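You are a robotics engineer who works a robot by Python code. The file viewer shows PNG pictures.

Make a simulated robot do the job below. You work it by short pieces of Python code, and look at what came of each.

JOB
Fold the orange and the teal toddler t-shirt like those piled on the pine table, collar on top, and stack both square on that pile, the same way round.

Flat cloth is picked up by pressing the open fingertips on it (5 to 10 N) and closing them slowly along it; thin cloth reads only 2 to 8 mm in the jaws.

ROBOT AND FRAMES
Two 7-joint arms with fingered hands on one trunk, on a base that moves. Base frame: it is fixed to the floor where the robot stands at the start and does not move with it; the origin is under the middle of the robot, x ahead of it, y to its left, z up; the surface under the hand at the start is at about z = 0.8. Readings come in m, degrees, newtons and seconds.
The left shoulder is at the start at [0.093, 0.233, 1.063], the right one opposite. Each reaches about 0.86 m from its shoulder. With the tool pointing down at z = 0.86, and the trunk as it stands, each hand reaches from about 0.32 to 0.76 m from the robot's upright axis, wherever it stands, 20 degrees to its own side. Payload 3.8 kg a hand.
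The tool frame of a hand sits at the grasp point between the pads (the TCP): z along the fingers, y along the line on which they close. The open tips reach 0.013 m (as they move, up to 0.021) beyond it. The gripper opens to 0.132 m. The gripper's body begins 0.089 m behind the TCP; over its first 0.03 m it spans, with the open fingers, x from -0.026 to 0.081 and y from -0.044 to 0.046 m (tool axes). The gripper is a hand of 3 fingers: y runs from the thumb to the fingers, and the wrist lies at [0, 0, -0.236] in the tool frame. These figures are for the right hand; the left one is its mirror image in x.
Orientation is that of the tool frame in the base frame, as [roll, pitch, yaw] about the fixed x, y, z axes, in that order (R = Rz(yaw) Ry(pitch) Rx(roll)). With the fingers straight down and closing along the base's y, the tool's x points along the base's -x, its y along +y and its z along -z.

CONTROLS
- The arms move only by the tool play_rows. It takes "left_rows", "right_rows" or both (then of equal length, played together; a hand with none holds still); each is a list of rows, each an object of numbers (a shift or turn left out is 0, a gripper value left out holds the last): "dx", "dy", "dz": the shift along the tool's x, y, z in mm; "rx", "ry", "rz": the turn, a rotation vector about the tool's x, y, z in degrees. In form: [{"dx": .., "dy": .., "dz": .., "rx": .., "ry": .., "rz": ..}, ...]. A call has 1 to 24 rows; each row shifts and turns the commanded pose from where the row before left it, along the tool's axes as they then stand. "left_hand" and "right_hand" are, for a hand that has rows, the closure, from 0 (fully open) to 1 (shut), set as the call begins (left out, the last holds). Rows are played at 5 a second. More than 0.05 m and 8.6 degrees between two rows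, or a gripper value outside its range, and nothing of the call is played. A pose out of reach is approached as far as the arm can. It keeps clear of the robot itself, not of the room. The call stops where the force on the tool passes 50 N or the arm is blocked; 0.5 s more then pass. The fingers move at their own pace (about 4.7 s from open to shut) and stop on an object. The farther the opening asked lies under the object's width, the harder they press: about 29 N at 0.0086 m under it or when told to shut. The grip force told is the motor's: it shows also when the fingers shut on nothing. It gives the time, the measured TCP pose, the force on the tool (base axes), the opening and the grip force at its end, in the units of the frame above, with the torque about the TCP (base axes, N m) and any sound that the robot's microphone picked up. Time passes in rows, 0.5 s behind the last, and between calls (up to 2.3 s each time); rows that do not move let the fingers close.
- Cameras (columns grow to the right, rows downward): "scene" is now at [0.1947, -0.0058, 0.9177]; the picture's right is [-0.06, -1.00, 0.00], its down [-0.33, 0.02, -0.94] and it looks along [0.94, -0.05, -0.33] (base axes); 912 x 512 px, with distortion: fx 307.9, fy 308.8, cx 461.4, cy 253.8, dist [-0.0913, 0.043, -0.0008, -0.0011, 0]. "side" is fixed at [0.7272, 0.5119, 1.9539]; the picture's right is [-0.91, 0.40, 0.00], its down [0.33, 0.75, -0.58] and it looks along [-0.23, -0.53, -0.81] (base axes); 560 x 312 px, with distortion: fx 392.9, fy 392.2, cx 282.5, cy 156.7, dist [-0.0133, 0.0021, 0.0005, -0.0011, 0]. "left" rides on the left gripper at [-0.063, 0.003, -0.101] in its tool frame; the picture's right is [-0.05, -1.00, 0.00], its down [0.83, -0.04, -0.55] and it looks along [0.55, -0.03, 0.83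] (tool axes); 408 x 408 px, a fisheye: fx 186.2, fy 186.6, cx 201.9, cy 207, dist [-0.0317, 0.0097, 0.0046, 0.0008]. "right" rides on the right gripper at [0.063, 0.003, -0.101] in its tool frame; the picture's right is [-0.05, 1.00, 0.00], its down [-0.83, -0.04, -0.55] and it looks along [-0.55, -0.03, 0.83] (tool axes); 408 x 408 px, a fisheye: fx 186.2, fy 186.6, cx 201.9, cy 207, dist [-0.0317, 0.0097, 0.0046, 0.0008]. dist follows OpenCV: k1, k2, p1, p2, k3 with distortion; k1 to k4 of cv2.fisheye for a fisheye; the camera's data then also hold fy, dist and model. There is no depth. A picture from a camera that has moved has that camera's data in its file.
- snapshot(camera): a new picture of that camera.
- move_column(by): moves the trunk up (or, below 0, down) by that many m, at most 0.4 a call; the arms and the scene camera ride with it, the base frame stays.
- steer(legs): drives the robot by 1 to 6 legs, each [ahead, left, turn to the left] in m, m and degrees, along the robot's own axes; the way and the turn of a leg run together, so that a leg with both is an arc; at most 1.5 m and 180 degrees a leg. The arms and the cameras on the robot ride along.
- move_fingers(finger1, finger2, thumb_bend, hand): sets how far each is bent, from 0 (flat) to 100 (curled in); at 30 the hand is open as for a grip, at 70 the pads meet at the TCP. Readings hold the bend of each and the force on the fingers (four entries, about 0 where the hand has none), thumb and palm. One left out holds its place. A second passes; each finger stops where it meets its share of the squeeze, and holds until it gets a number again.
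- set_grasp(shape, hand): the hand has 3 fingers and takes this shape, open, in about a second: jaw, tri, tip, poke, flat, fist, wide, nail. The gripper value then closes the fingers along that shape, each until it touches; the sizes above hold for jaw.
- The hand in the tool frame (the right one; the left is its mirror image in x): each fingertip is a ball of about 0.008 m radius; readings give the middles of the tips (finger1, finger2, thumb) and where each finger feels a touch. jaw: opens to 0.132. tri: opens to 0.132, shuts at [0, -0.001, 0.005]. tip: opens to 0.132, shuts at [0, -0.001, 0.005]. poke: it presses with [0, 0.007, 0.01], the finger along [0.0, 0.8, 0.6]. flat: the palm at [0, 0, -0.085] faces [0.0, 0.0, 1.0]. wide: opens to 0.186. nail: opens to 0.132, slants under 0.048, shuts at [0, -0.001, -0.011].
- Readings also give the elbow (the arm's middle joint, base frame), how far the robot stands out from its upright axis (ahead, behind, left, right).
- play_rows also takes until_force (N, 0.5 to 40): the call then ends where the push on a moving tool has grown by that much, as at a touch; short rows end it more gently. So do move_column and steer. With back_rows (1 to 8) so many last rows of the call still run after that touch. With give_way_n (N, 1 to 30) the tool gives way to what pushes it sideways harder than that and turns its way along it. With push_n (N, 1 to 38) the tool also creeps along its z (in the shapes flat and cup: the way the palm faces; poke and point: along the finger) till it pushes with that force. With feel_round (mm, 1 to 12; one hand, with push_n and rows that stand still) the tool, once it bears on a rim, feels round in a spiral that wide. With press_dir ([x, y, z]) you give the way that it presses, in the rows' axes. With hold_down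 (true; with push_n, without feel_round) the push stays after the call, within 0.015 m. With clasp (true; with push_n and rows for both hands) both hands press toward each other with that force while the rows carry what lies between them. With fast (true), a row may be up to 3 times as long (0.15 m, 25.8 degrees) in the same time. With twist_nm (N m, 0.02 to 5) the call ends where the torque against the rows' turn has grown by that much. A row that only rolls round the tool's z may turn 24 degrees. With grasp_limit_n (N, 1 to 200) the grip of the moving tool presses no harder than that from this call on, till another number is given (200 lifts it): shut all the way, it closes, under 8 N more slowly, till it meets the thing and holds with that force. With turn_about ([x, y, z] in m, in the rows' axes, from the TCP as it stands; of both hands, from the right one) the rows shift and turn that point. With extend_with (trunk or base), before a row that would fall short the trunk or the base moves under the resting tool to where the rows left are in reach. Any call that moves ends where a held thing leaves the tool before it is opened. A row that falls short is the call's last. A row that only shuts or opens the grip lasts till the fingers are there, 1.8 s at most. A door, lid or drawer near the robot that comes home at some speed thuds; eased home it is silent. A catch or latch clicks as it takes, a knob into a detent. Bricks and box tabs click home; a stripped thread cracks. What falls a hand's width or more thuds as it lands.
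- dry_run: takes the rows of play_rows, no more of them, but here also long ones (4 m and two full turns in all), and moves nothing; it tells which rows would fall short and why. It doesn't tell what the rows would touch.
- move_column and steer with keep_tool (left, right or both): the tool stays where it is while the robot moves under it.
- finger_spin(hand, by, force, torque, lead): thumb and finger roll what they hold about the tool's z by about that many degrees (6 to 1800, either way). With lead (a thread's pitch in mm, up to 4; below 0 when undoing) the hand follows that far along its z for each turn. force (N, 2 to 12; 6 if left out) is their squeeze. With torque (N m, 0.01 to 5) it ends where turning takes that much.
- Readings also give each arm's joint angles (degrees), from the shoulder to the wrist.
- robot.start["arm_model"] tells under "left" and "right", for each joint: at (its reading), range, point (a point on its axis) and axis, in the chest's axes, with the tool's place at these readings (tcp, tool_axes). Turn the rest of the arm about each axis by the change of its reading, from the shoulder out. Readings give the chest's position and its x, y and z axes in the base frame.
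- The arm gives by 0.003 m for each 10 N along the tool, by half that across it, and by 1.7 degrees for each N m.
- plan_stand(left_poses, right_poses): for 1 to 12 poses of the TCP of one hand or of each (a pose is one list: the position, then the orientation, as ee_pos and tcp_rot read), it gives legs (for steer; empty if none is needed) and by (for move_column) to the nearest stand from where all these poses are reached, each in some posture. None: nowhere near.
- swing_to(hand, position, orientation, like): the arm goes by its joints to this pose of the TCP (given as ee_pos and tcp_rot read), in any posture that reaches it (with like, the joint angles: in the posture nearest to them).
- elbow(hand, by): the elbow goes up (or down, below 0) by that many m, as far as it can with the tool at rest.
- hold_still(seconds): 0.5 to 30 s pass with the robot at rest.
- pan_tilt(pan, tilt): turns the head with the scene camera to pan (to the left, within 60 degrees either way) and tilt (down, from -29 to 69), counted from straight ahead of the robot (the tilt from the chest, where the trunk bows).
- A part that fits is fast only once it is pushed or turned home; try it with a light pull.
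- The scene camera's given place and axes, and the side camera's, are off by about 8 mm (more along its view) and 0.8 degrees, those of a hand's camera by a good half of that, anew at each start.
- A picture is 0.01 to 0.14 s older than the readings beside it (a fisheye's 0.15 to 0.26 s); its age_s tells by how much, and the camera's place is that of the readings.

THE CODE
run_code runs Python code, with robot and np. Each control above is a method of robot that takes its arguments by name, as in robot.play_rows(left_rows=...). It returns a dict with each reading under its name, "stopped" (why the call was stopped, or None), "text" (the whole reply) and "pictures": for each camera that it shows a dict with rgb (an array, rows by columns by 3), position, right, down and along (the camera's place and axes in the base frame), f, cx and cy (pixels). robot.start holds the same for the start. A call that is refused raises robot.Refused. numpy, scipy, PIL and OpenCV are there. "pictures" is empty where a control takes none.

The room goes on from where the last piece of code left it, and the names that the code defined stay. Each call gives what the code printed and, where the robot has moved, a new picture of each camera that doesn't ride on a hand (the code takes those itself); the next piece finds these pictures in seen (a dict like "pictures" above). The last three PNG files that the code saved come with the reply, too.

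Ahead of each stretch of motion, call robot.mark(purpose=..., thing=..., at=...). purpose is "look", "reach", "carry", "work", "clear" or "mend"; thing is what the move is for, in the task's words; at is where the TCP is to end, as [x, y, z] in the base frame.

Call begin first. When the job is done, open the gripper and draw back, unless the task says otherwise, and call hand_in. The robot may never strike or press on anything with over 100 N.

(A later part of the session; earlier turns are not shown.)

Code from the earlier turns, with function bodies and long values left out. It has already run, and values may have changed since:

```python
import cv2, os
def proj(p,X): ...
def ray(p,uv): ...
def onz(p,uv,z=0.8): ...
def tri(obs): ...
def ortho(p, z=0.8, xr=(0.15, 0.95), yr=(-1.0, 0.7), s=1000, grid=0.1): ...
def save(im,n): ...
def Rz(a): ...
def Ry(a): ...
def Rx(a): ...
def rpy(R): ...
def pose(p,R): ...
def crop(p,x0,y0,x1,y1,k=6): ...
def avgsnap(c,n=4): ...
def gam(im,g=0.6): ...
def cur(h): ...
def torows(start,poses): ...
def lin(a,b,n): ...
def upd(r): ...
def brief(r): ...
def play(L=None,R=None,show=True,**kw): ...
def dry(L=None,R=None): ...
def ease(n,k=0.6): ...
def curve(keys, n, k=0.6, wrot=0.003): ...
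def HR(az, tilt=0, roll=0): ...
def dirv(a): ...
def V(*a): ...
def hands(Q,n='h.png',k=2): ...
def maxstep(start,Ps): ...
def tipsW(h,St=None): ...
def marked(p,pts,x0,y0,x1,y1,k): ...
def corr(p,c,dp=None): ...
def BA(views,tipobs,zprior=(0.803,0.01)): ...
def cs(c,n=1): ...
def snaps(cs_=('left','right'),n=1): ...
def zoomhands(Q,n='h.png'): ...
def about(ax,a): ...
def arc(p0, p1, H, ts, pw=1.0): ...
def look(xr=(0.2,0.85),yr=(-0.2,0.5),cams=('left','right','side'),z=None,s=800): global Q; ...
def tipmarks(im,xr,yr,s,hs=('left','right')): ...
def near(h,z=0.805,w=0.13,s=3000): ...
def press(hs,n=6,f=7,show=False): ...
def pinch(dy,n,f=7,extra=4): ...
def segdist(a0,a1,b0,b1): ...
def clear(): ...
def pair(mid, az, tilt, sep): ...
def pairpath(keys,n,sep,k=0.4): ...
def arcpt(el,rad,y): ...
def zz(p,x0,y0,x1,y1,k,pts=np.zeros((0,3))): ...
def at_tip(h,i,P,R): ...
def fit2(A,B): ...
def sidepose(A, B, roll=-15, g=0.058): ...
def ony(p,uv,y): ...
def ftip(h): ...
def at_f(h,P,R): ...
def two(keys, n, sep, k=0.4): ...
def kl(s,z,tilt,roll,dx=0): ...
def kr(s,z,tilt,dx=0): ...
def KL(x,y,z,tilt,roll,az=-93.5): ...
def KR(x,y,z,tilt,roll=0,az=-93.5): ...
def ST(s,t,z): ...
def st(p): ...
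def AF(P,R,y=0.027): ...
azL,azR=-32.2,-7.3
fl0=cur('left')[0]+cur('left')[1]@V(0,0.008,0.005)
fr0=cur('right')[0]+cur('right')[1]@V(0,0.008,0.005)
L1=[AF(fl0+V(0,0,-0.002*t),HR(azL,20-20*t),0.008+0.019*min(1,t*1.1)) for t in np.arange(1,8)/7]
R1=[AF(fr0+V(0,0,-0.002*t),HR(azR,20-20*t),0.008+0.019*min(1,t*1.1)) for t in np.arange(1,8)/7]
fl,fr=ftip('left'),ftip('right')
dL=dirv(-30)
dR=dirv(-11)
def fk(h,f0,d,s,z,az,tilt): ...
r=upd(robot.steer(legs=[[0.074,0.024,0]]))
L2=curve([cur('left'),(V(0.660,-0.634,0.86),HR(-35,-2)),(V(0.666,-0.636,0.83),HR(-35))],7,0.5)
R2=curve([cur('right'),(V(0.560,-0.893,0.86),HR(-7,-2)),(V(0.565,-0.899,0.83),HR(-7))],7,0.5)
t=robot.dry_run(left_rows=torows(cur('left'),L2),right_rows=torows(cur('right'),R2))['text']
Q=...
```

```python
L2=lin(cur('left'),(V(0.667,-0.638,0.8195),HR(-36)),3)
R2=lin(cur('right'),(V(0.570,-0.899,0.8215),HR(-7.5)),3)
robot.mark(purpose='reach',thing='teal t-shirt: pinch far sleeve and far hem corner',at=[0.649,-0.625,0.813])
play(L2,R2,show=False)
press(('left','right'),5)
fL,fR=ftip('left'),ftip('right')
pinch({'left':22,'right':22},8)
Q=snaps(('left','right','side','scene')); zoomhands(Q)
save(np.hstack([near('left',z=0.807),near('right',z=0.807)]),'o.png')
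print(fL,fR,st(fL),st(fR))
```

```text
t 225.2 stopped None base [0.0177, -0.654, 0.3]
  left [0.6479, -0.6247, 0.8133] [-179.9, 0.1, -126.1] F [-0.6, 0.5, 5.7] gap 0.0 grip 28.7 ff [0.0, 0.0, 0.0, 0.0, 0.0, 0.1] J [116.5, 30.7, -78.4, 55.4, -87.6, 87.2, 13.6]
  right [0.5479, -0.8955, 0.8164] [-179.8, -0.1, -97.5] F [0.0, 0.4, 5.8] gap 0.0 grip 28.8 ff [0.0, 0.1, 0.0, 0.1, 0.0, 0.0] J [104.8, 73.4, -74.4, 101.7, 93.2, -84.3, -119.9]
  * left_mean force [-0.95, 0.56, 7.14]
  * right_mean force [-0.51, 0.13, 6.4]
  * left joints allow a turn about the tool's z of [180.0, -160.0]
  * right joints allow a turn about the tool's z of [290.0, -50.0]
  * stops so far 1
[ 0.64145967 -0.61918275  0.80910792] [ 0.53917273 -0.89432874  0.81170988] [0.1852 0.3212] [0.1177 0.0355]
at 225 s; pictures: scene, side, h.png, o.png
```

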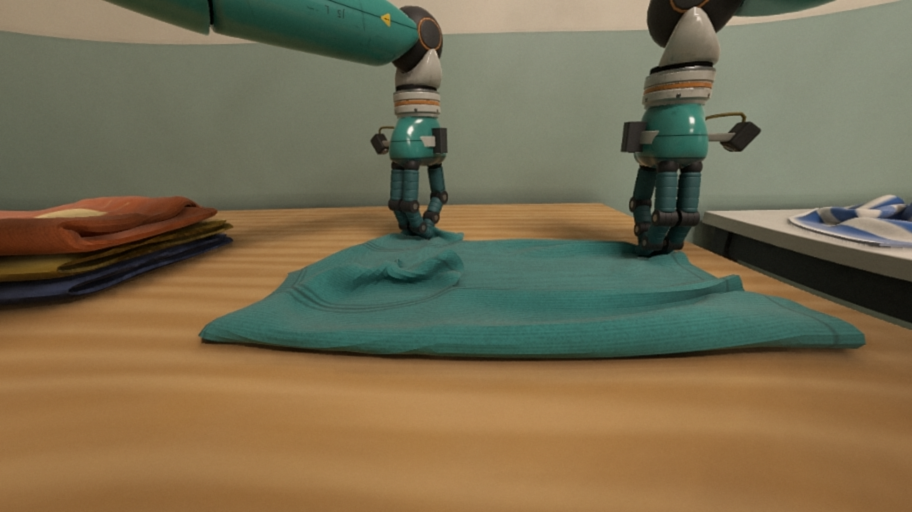

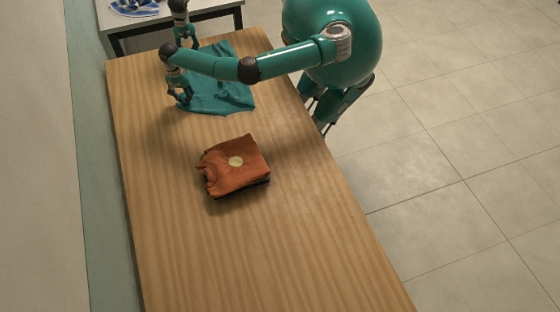

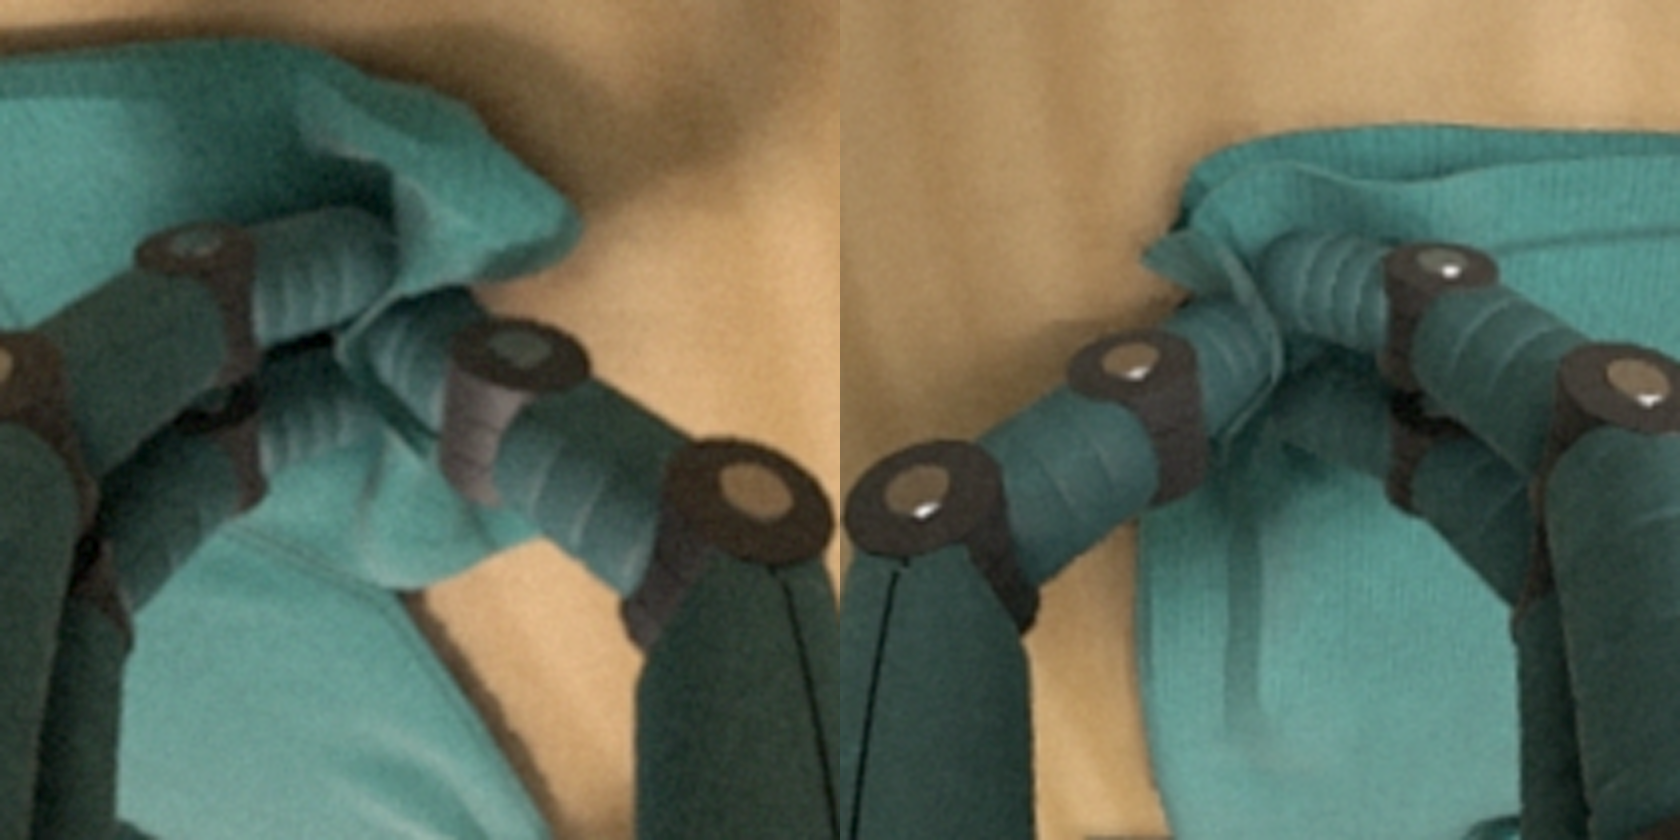

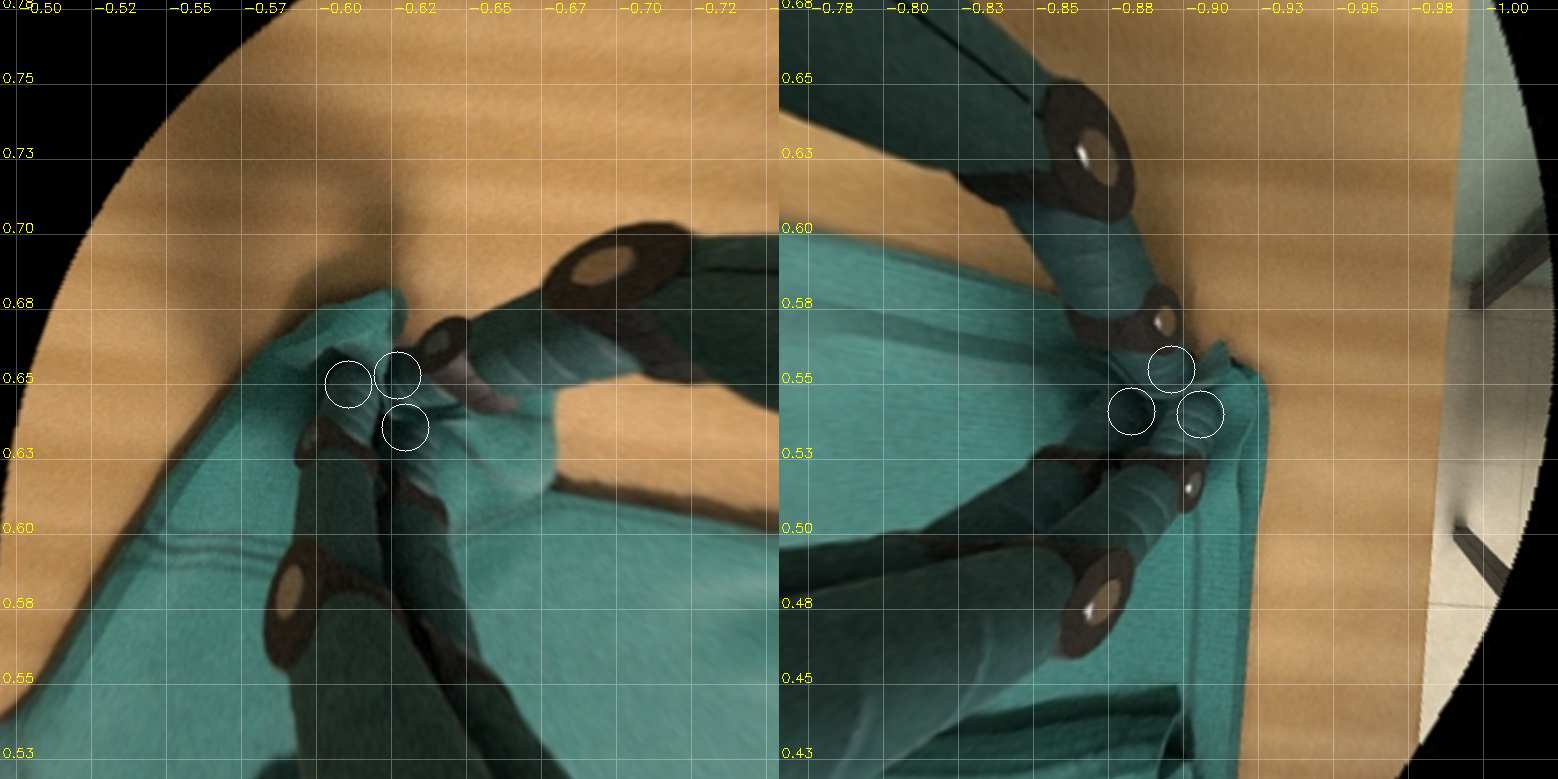

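```python
pl,pr=cur('left')[0],cur('right')[0]; print(st(pl),st(pr))
n=15; ts=ease(n,0.5)
eL=ST(0.036,0.326,0.843); eR=ST(0.101,0.038,0.829)
aL=arc(pl,eL,0.892,ts); aR=arc(pr,eR,0.843,ts)
L2=[(q,HR(-36+(20+36)*t,-18*t)) for q,t in zip(aL,ts)]
R2=[(q,HR(-7.5+4*t,-18*t)) for q,t in zip(aR,ts)]
print([round(float(np.linalg.norm(a[0]-b[0])),3) for a,b in zip(L2,R2)],np.linalg.norm(pl-pr))
print(maxstep(cur('left'),L2),maxstep(cur('right'),R2))
t=robot.dry_run(left_rows=torows(cur('left'),L2),right_rows=torows(cur('right'),R2))['text']; print(t[:300])
if 'every row is in reach' in t:
    robot.mark(purpose='work',thing='teal t-shirt: fold the far side in',at=[float(v) for v in L2[-1][0]])
    play(L2,R2)
    look((0.28,0.72),(-0.98,-0.42),cams=('left','right'),s=1400,z=0.81)
    save(np.hstack([ortho(Q[c],z=0.81,xr=(0.28,0.72),yr=(-0.98,-0.42),s=1400,grid=0.05) for c in ('side',)]),'a.png')
```

```text
[0.1923 0.3165] [0.1265 0.0354]
[0.288, 0.288, 0.287, 0.287, 0.287, 0.287, 0.288, 0.289, 0.291, 0.292, 0.293, 0.294, 0.295, 0.295, 0.296] 0.28869057830140554
(np.float64(18.961024245112256), np.float64(5.034862301505257)) (np.float64(4.85068497498892), np.float64(1.5783388733067654))
every row is in reach
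left fingertips at the last pose, as now bent (base frame): [[0.485, -0.587, 0.833], [0.494, -0.609, 0.833], [0.501, -0.594, 0.838]]
right fingertips at the last pose, as now bent (base frame): [[0.517, -0.902, 0.819], [0.516, -0.878, 0.819], [0.53, -0.891, 0.824]]
t 231.2 stopped None base [0.0177, -0.654, 0.3]
  left [0.494, -0.596, 0.8402] [-162.4, 0.1, -70.0] F [-0.4, -0.4, -0.6] gap 0.0 grip 29.0 ff [0.0, 0.0, 0.0, 0.0, 0.1, 0.0] J [119.4, 48.9, -81.5, 116.9, -101.3, 89.9, 114.6]
  right [0.5229, -0.8899, 0.8262] [-162.1, 0.1, -93.8] F [0.3, 1.0, 0.7] gap 0.0 grip 29.1 ff [0.0, 0.0, 0.1, 0.0, 0.0, 0.1] J [102.3, 82.4, -73.0, 124.9, 75.2, -76.6, -106.1]
  * left joints allow a turn about the tool's z of [290.0, -60.0]
  * right joints allow a turn about the tool's z of [280.0, -60.0]
  * stops so far 1
at 231 s; pictures: scene, side, h.png, o.png, a.png
```

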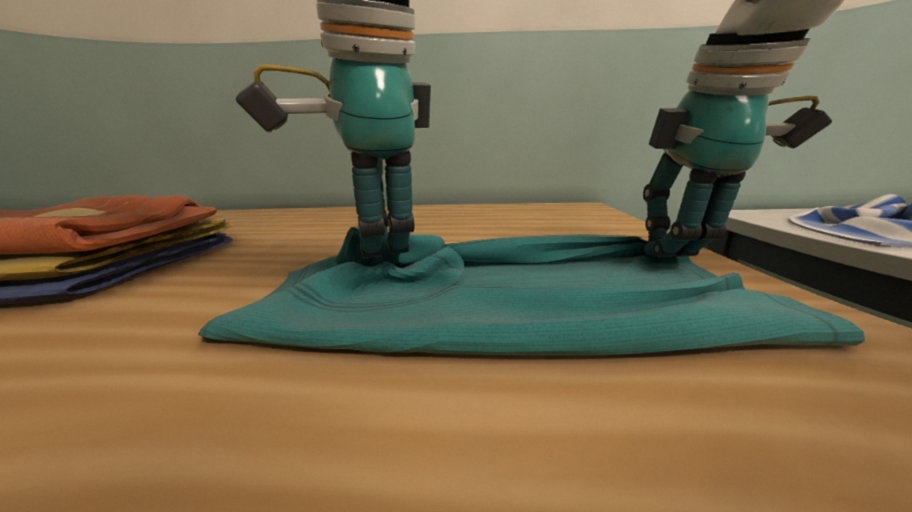

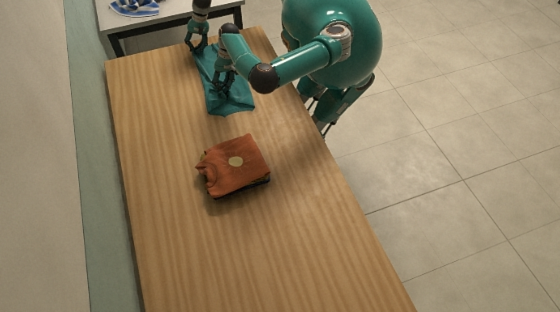

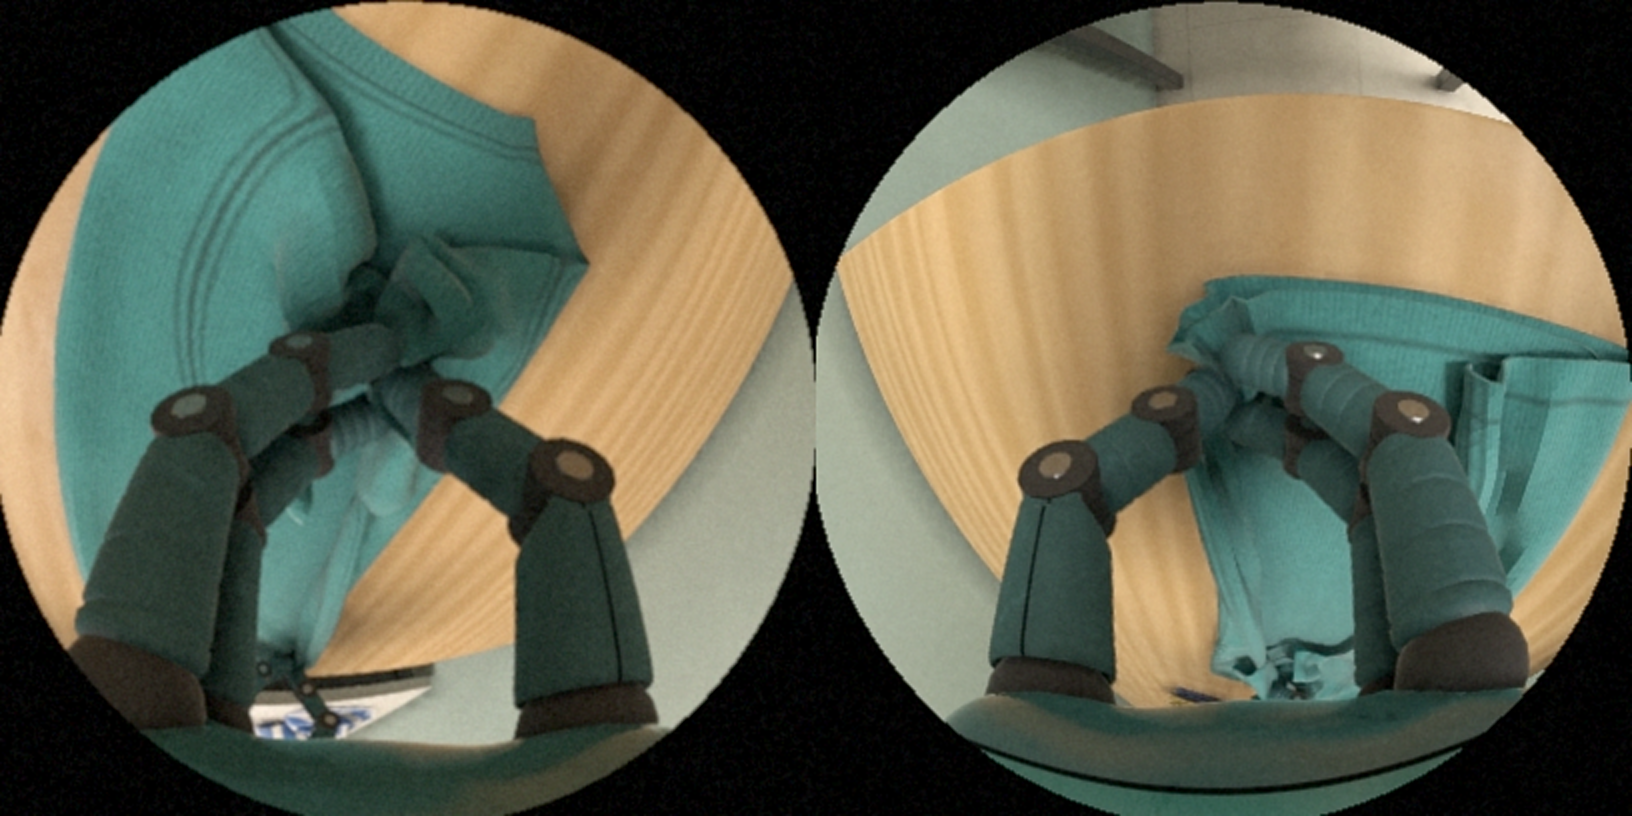

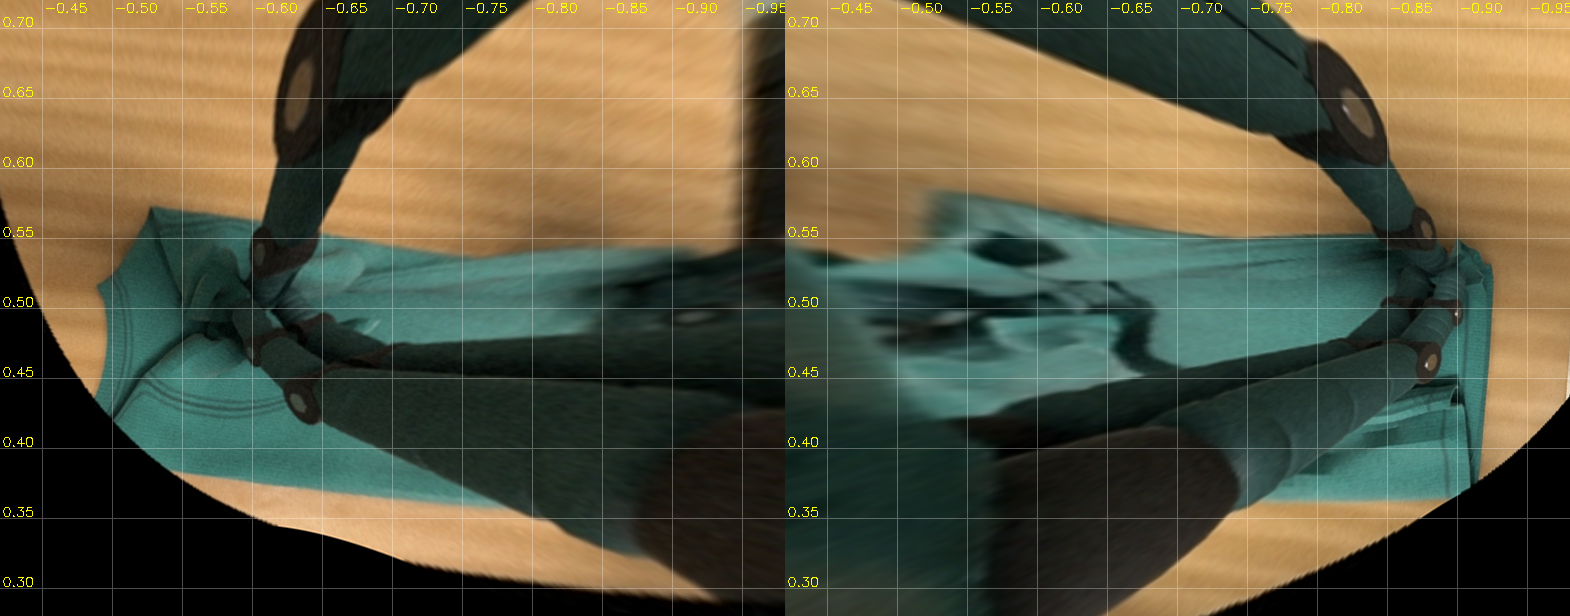

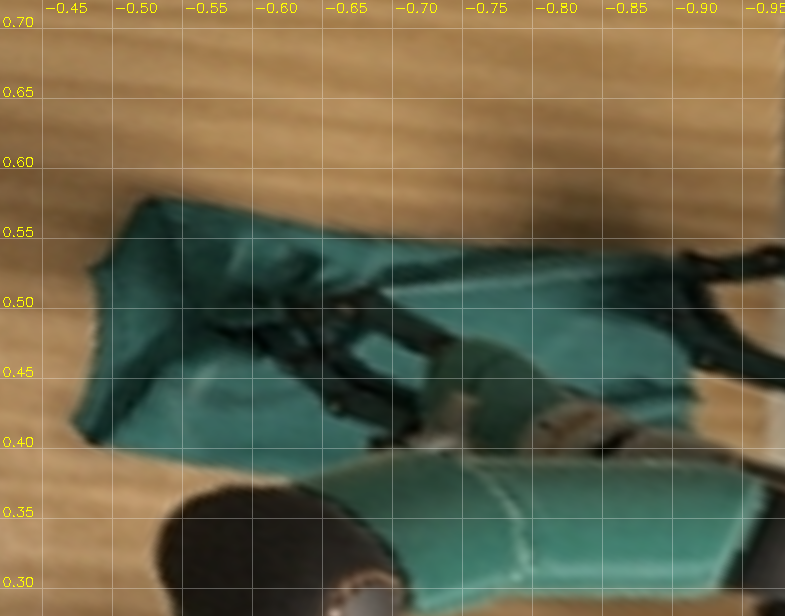

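```python
def AT(P,R,y=-0.028): return (np.asarray(P,float)-R@V(0,y,0.004),R)
azL,azR=20,-3.8
tl0=cur('left')[0]+cur('left')[1]@V(0,-0.009,0.004); tr0=cur('right')[0]+cur('right')[1]@V(0,-0.009,0.004)
print(tl0,tr0,tipsW('left')[2],tipsW('right')[2])
L1=[AT(tl0+V(0,0,-0.002*t),HR(azL,-18+26*t),-0.009-0.019*min(1,t*1.1)) for t in np.arange(1,8)/7]
R1=[AT(tr0+V(0,0,-0.002*t),HR(azR,-18+24*t),-0.009-0.019*min(1,t*1.1)) for t in np.arange(1,8)/7]
robot.mark(purpose='clear',thing='teal t-shirt: let go of the far flap',at=[float(v) for v in L1[-1][0]])
play(L1,R1,left_hand=0.72,right_hand=0.72)
Q=snaps(('left','right','side','scene')); zoomhands(Q)
save(np.hstack([near('left',z=0.82),near('right',z=0.814)]),'o.png')
save(zz(Q['scene'],260,190,800,340,3),'a.png'); print(tipsW('left'),tipsW('right'))
```

```text
[ 0.50319724 -0.59265045  0.83910857] [ 0.53267236 -0.89054726  0.82515983] [ 0.50108219 -0.59405849  0.83895375] [ 0.53102096 -0.89053705  0.82473231]
t 233.1 stopped None base [0.0177, -0.654, 0.3]
  left [0.478, -0.602, 0.8453] [172.0, -0.2, -69.8] F [0.0, -0.1, -1.0] gap 0.0368 grip 0.0 ff [0.1, 0.0, 0.0, 0.1, 0.0, 0.0] J [113.8, 50.9, -73.9, 102.6, -78.5, 88.5, 96.8]
  right [0.5051, -0.8893, 0.8299] [174.0, -0.3, -93.6] F [-0.1, -0.1, 0.1] gap 0.0374 grip 0.1 ff [0.0, 0.1, 0.0, 0.0, 0.1, 0.0] J [105.8, 75.2, -73.6, 106.3, 99.5, -88.7, -120.9]
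  * left joints allow a turn about the tool's z of [270.0, -80.0]
  * right joints allow a turn about the tool's z of [290.0, -50.0]
  * stops so far 1
[[ 0.44867418 -0.60022312  0.84348652]
 [ 0.45659806 -0.62266493  0.84421942]
 [ 0.50333183 -0.59281611  0.83727226]] [[ 0.47666158 -0.89984341  0.82835316]
 [ 0.48038348 -0.87553067  0.82799492]
 [ 0.53224639 -0.89064585  0.82251677]]
at 233 s; pictures: scene, side, h.png, o.png, a.png
```

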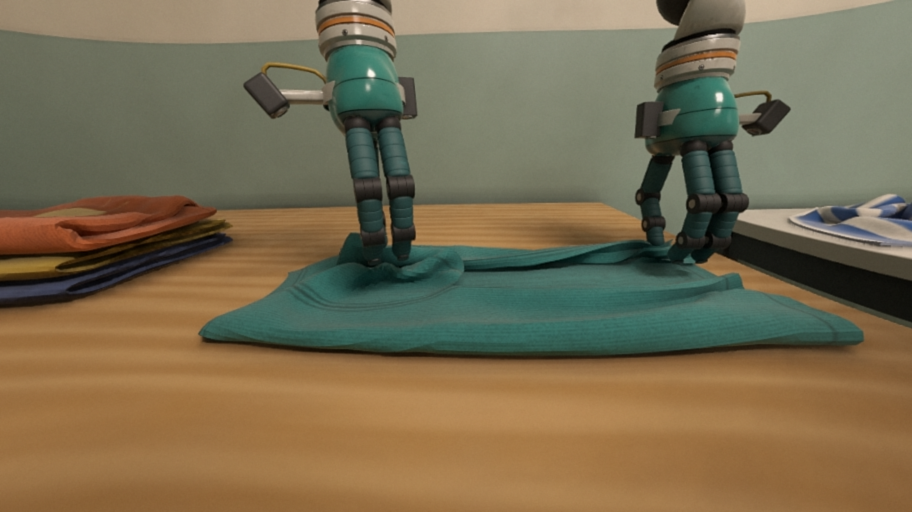

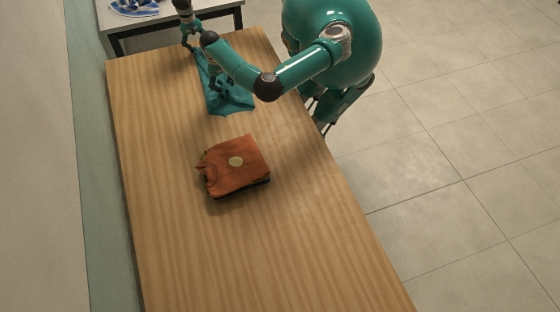

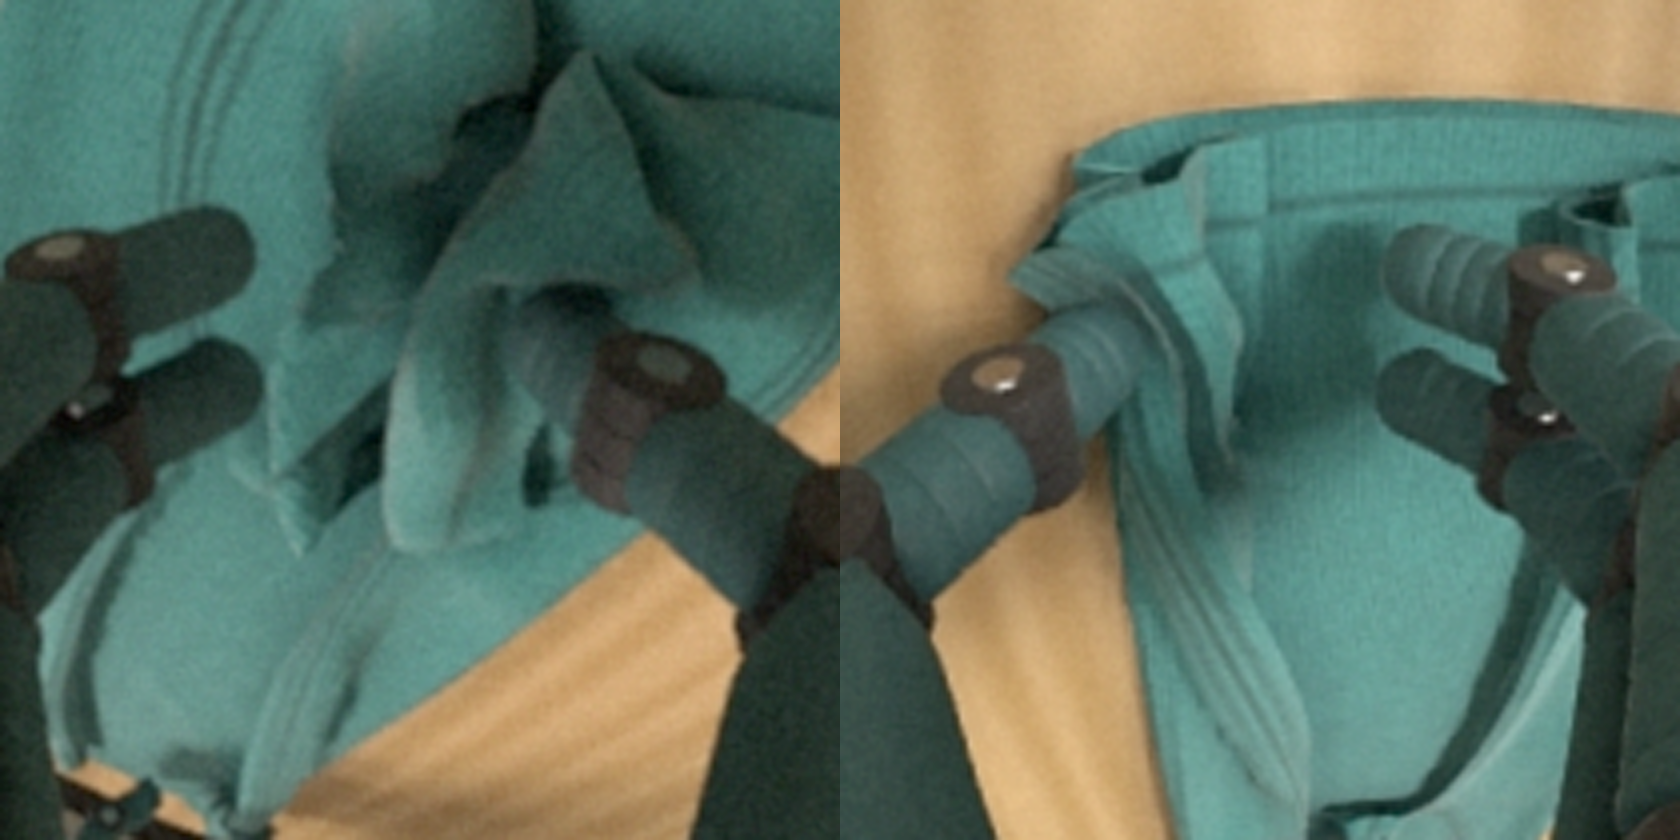

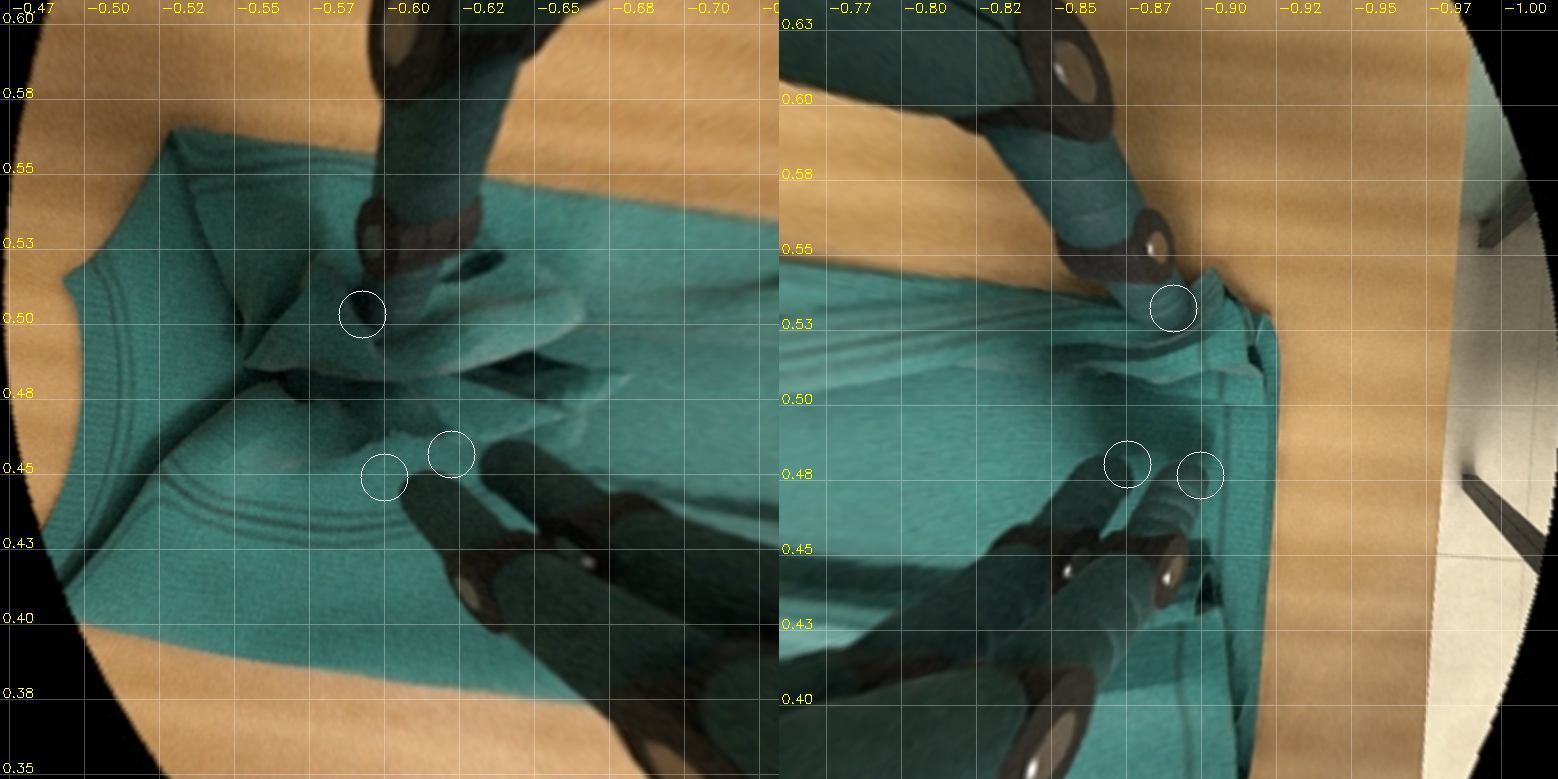

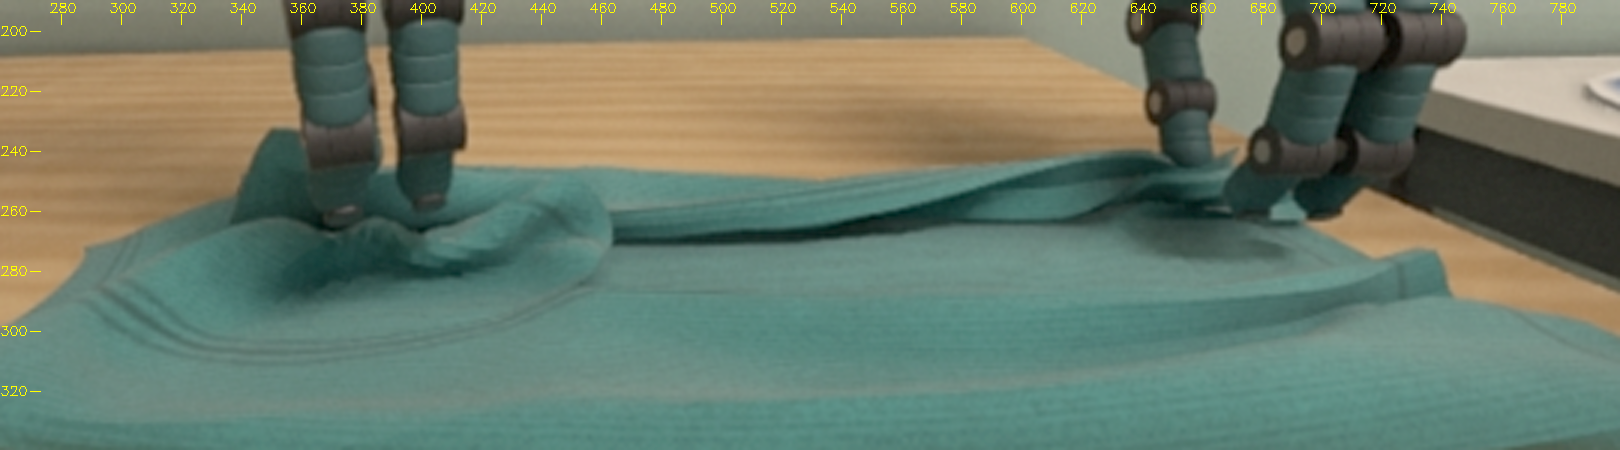

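```python
tl,tr=tipsW('left')[2],tipsW('right')[2]
dL=dirv(197); dR=dirv(181)
def tk(h,f0,d,s,z,az,tilt): return at_tip(h,2,V(f0[0],f0[1],z)+d*s,HR(az,tilt))
L2=curve([cur('left'),tk('left',tl,dL,0.02,0.837,20,11),tk('left',tl,dL,0.045,0.836,20,13),tk('left',tl,dL,0.068,0.834,20,14),tk('left',tl,dL,0.08,0.85,18,14),tk('left',tl,dL,0.07,0.895,5,8)],13,0.3)
R2=curve([cur('right'),tk('right',tr,dR,0.016,0.824,-4,9),tk('right',tr,dR,0.036,0.8245,-4,11),tk('right',tr,dR,0.054,0.825,-4,12),tk('right',tr,dR,0.064,0.843,-6,12),tk('right',tr,dR,0.07,0.89,-18,8)],13,0.3)
t=robot.dry_run(left_rows=torows(cur('left'),L2),right_rows=torows(cur('right'),R2))['text']; print(t[:300])
if 'every row is in reach' in t:
    robot.mark(purpose='work',thing='teal t-shirt: smooth the far flap',at=[float(v) for v in L2[-1][0]])
    play(L2,R2)
    look((0.28,0.68),(-0.98,-0.42),cams=('left','right'),s=1400,z=0.812)
    save(np.hstack([ortho(Q[c],z=0.812,xr=(0.28,0.68),yr=(-0.98,-0.42),s=1600,grid=0.05) for c in ('side',)]),'a.png')
```

```text
every row is in reach
left fingertips at the last pose, as now bent (base frame): [[0.381, -0.606, 0.901], [0.383, -0.63, 0.901], [0.436, -0.614, 0.895]]
right fingertips at the last pose, as now bent (base frame): [[0.407, -0.887, 0.897], [0.416, -0.864, 0.897], [0.463, -0.892, 0.891]]
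t 236.2 stopped None base [0.0177, -0.654, 0.3]
  left [0.4102, -0.6154, 0.9026] [172.0, 0.3, -85.2] F [0.5, 0.0, -0.8] gap 0.0368 grip 0.1 ff [0.0, 0.0, 0.0, 0.0, 0.0, 0.1] J [119.6, 50.4, -69.5, 112.9, -71.6, 93.5, 95.1]
  right [0.4374, -0.8841, 0.8987] [171.9, -0.2, -108.0] F [-0.1, 0.0, 0.0] gap 0.0374 grip 0.1 ff [0.1, 0.0, 0.0, 0.0, 0.0, 0.0] J [111.8, 84.1, -70.0, 119.1, 110.7, -92.2, -100.1]
  * left joints allow a turn about the tool's z of [270.0, -80.0]
  * right joints allow a turn about the tool's z of [270.0, -70.0]
  * stops so far 1
at 236 s; pictures: scene, side, h.png, o.png, a.png
```

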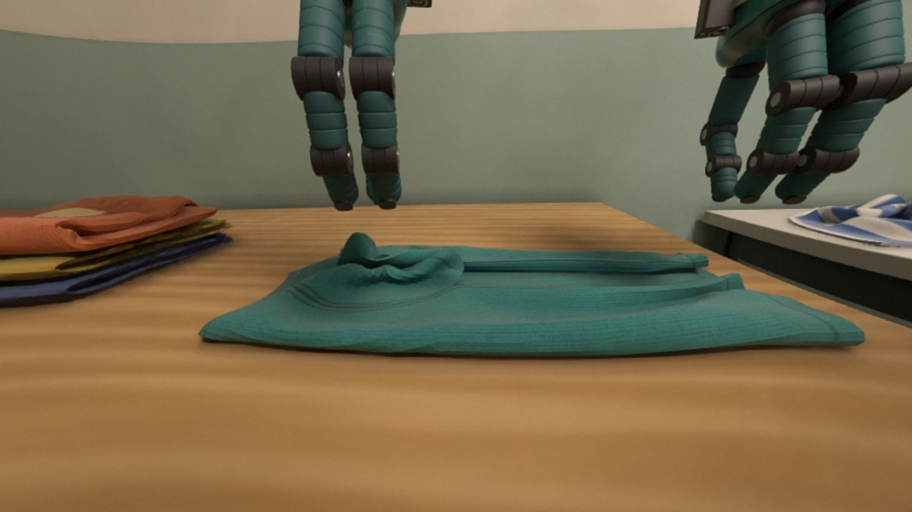

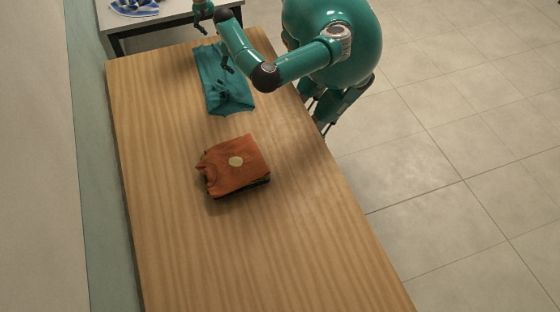

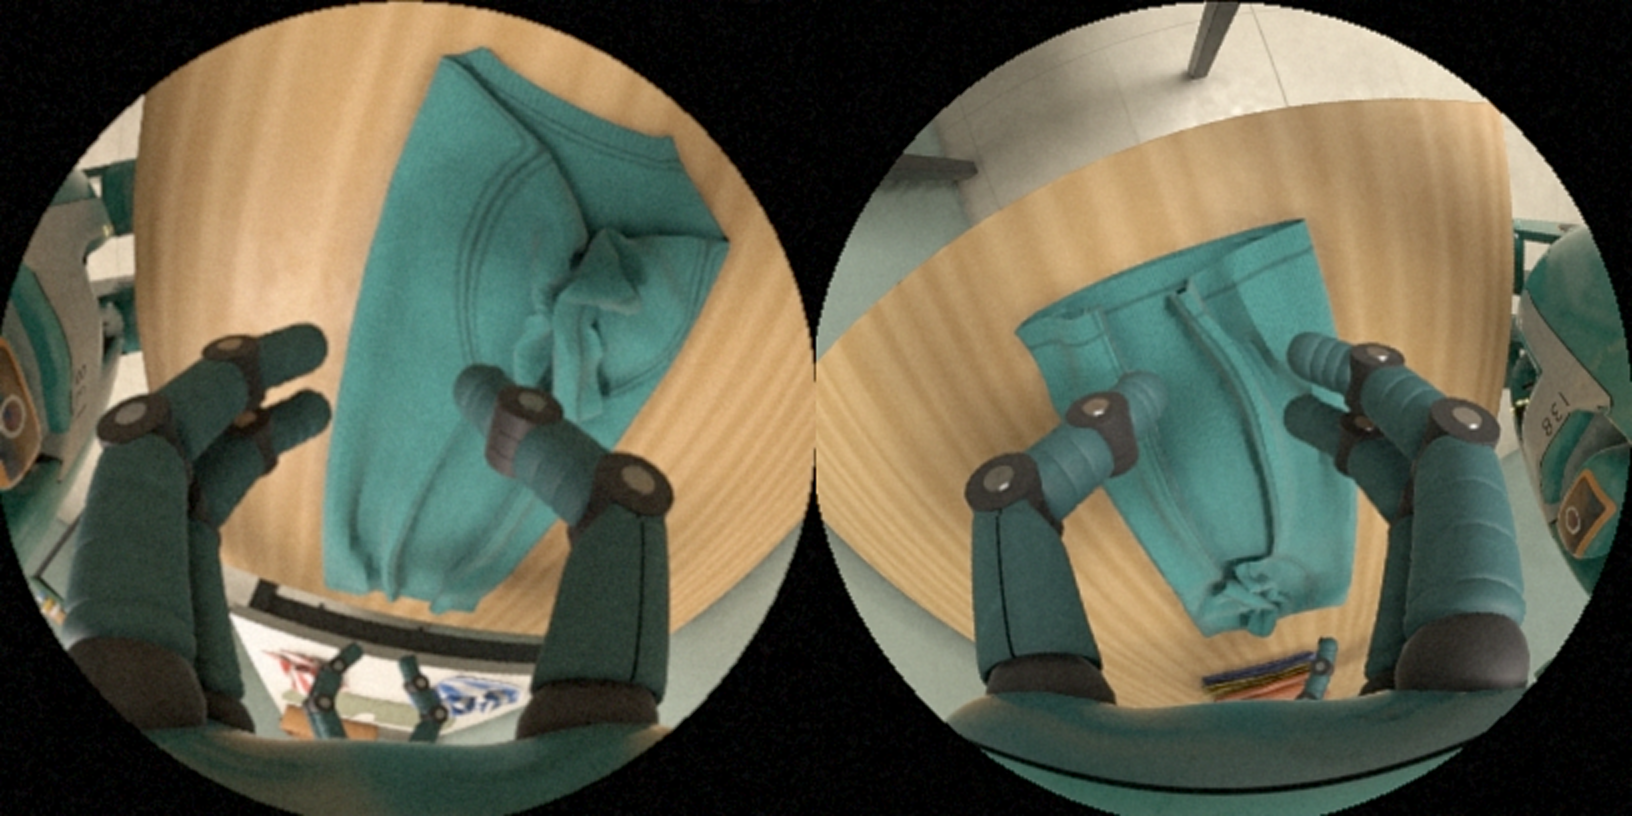

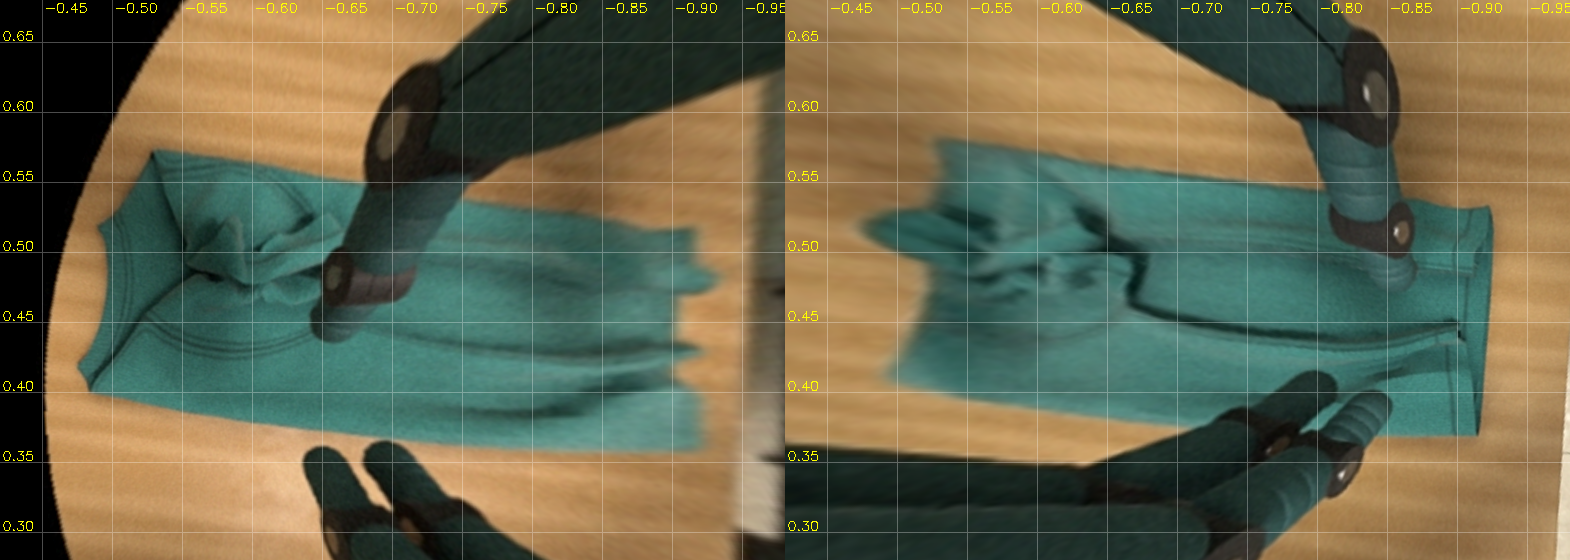

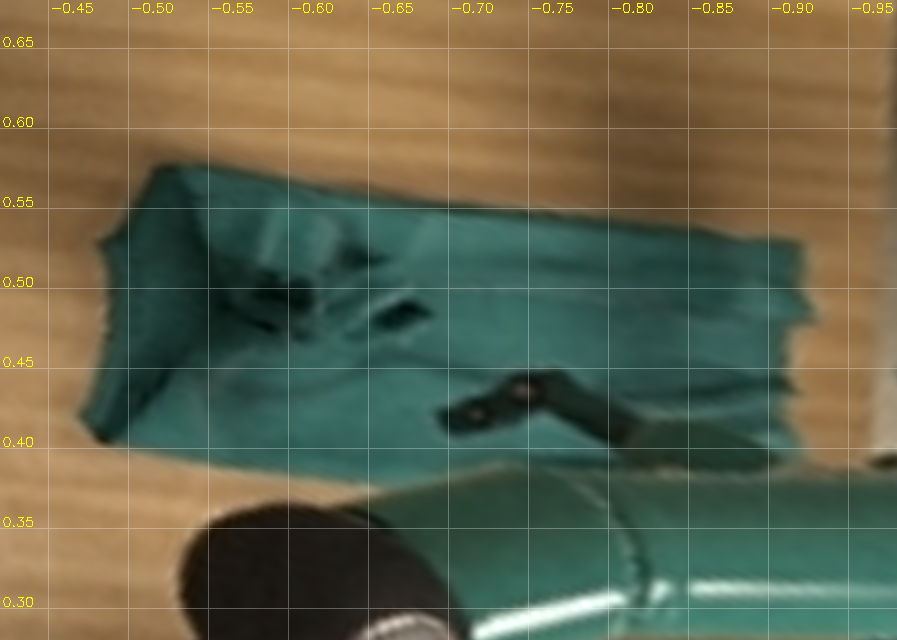

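```python
save(zz(Q['scene'],280,215,480,325,8),'a.png')
save(np.hstack([zz(Q['left'],225,95,375,245,6),zz(Q['right'],175,250,265,330,10)[:900].copy() if False else cv2.resize(zz(Q['right'],175,245,265,335,10),(900,900))]),'h.png')
```

```text
at 236 s; pictures: a.png, h.png
```

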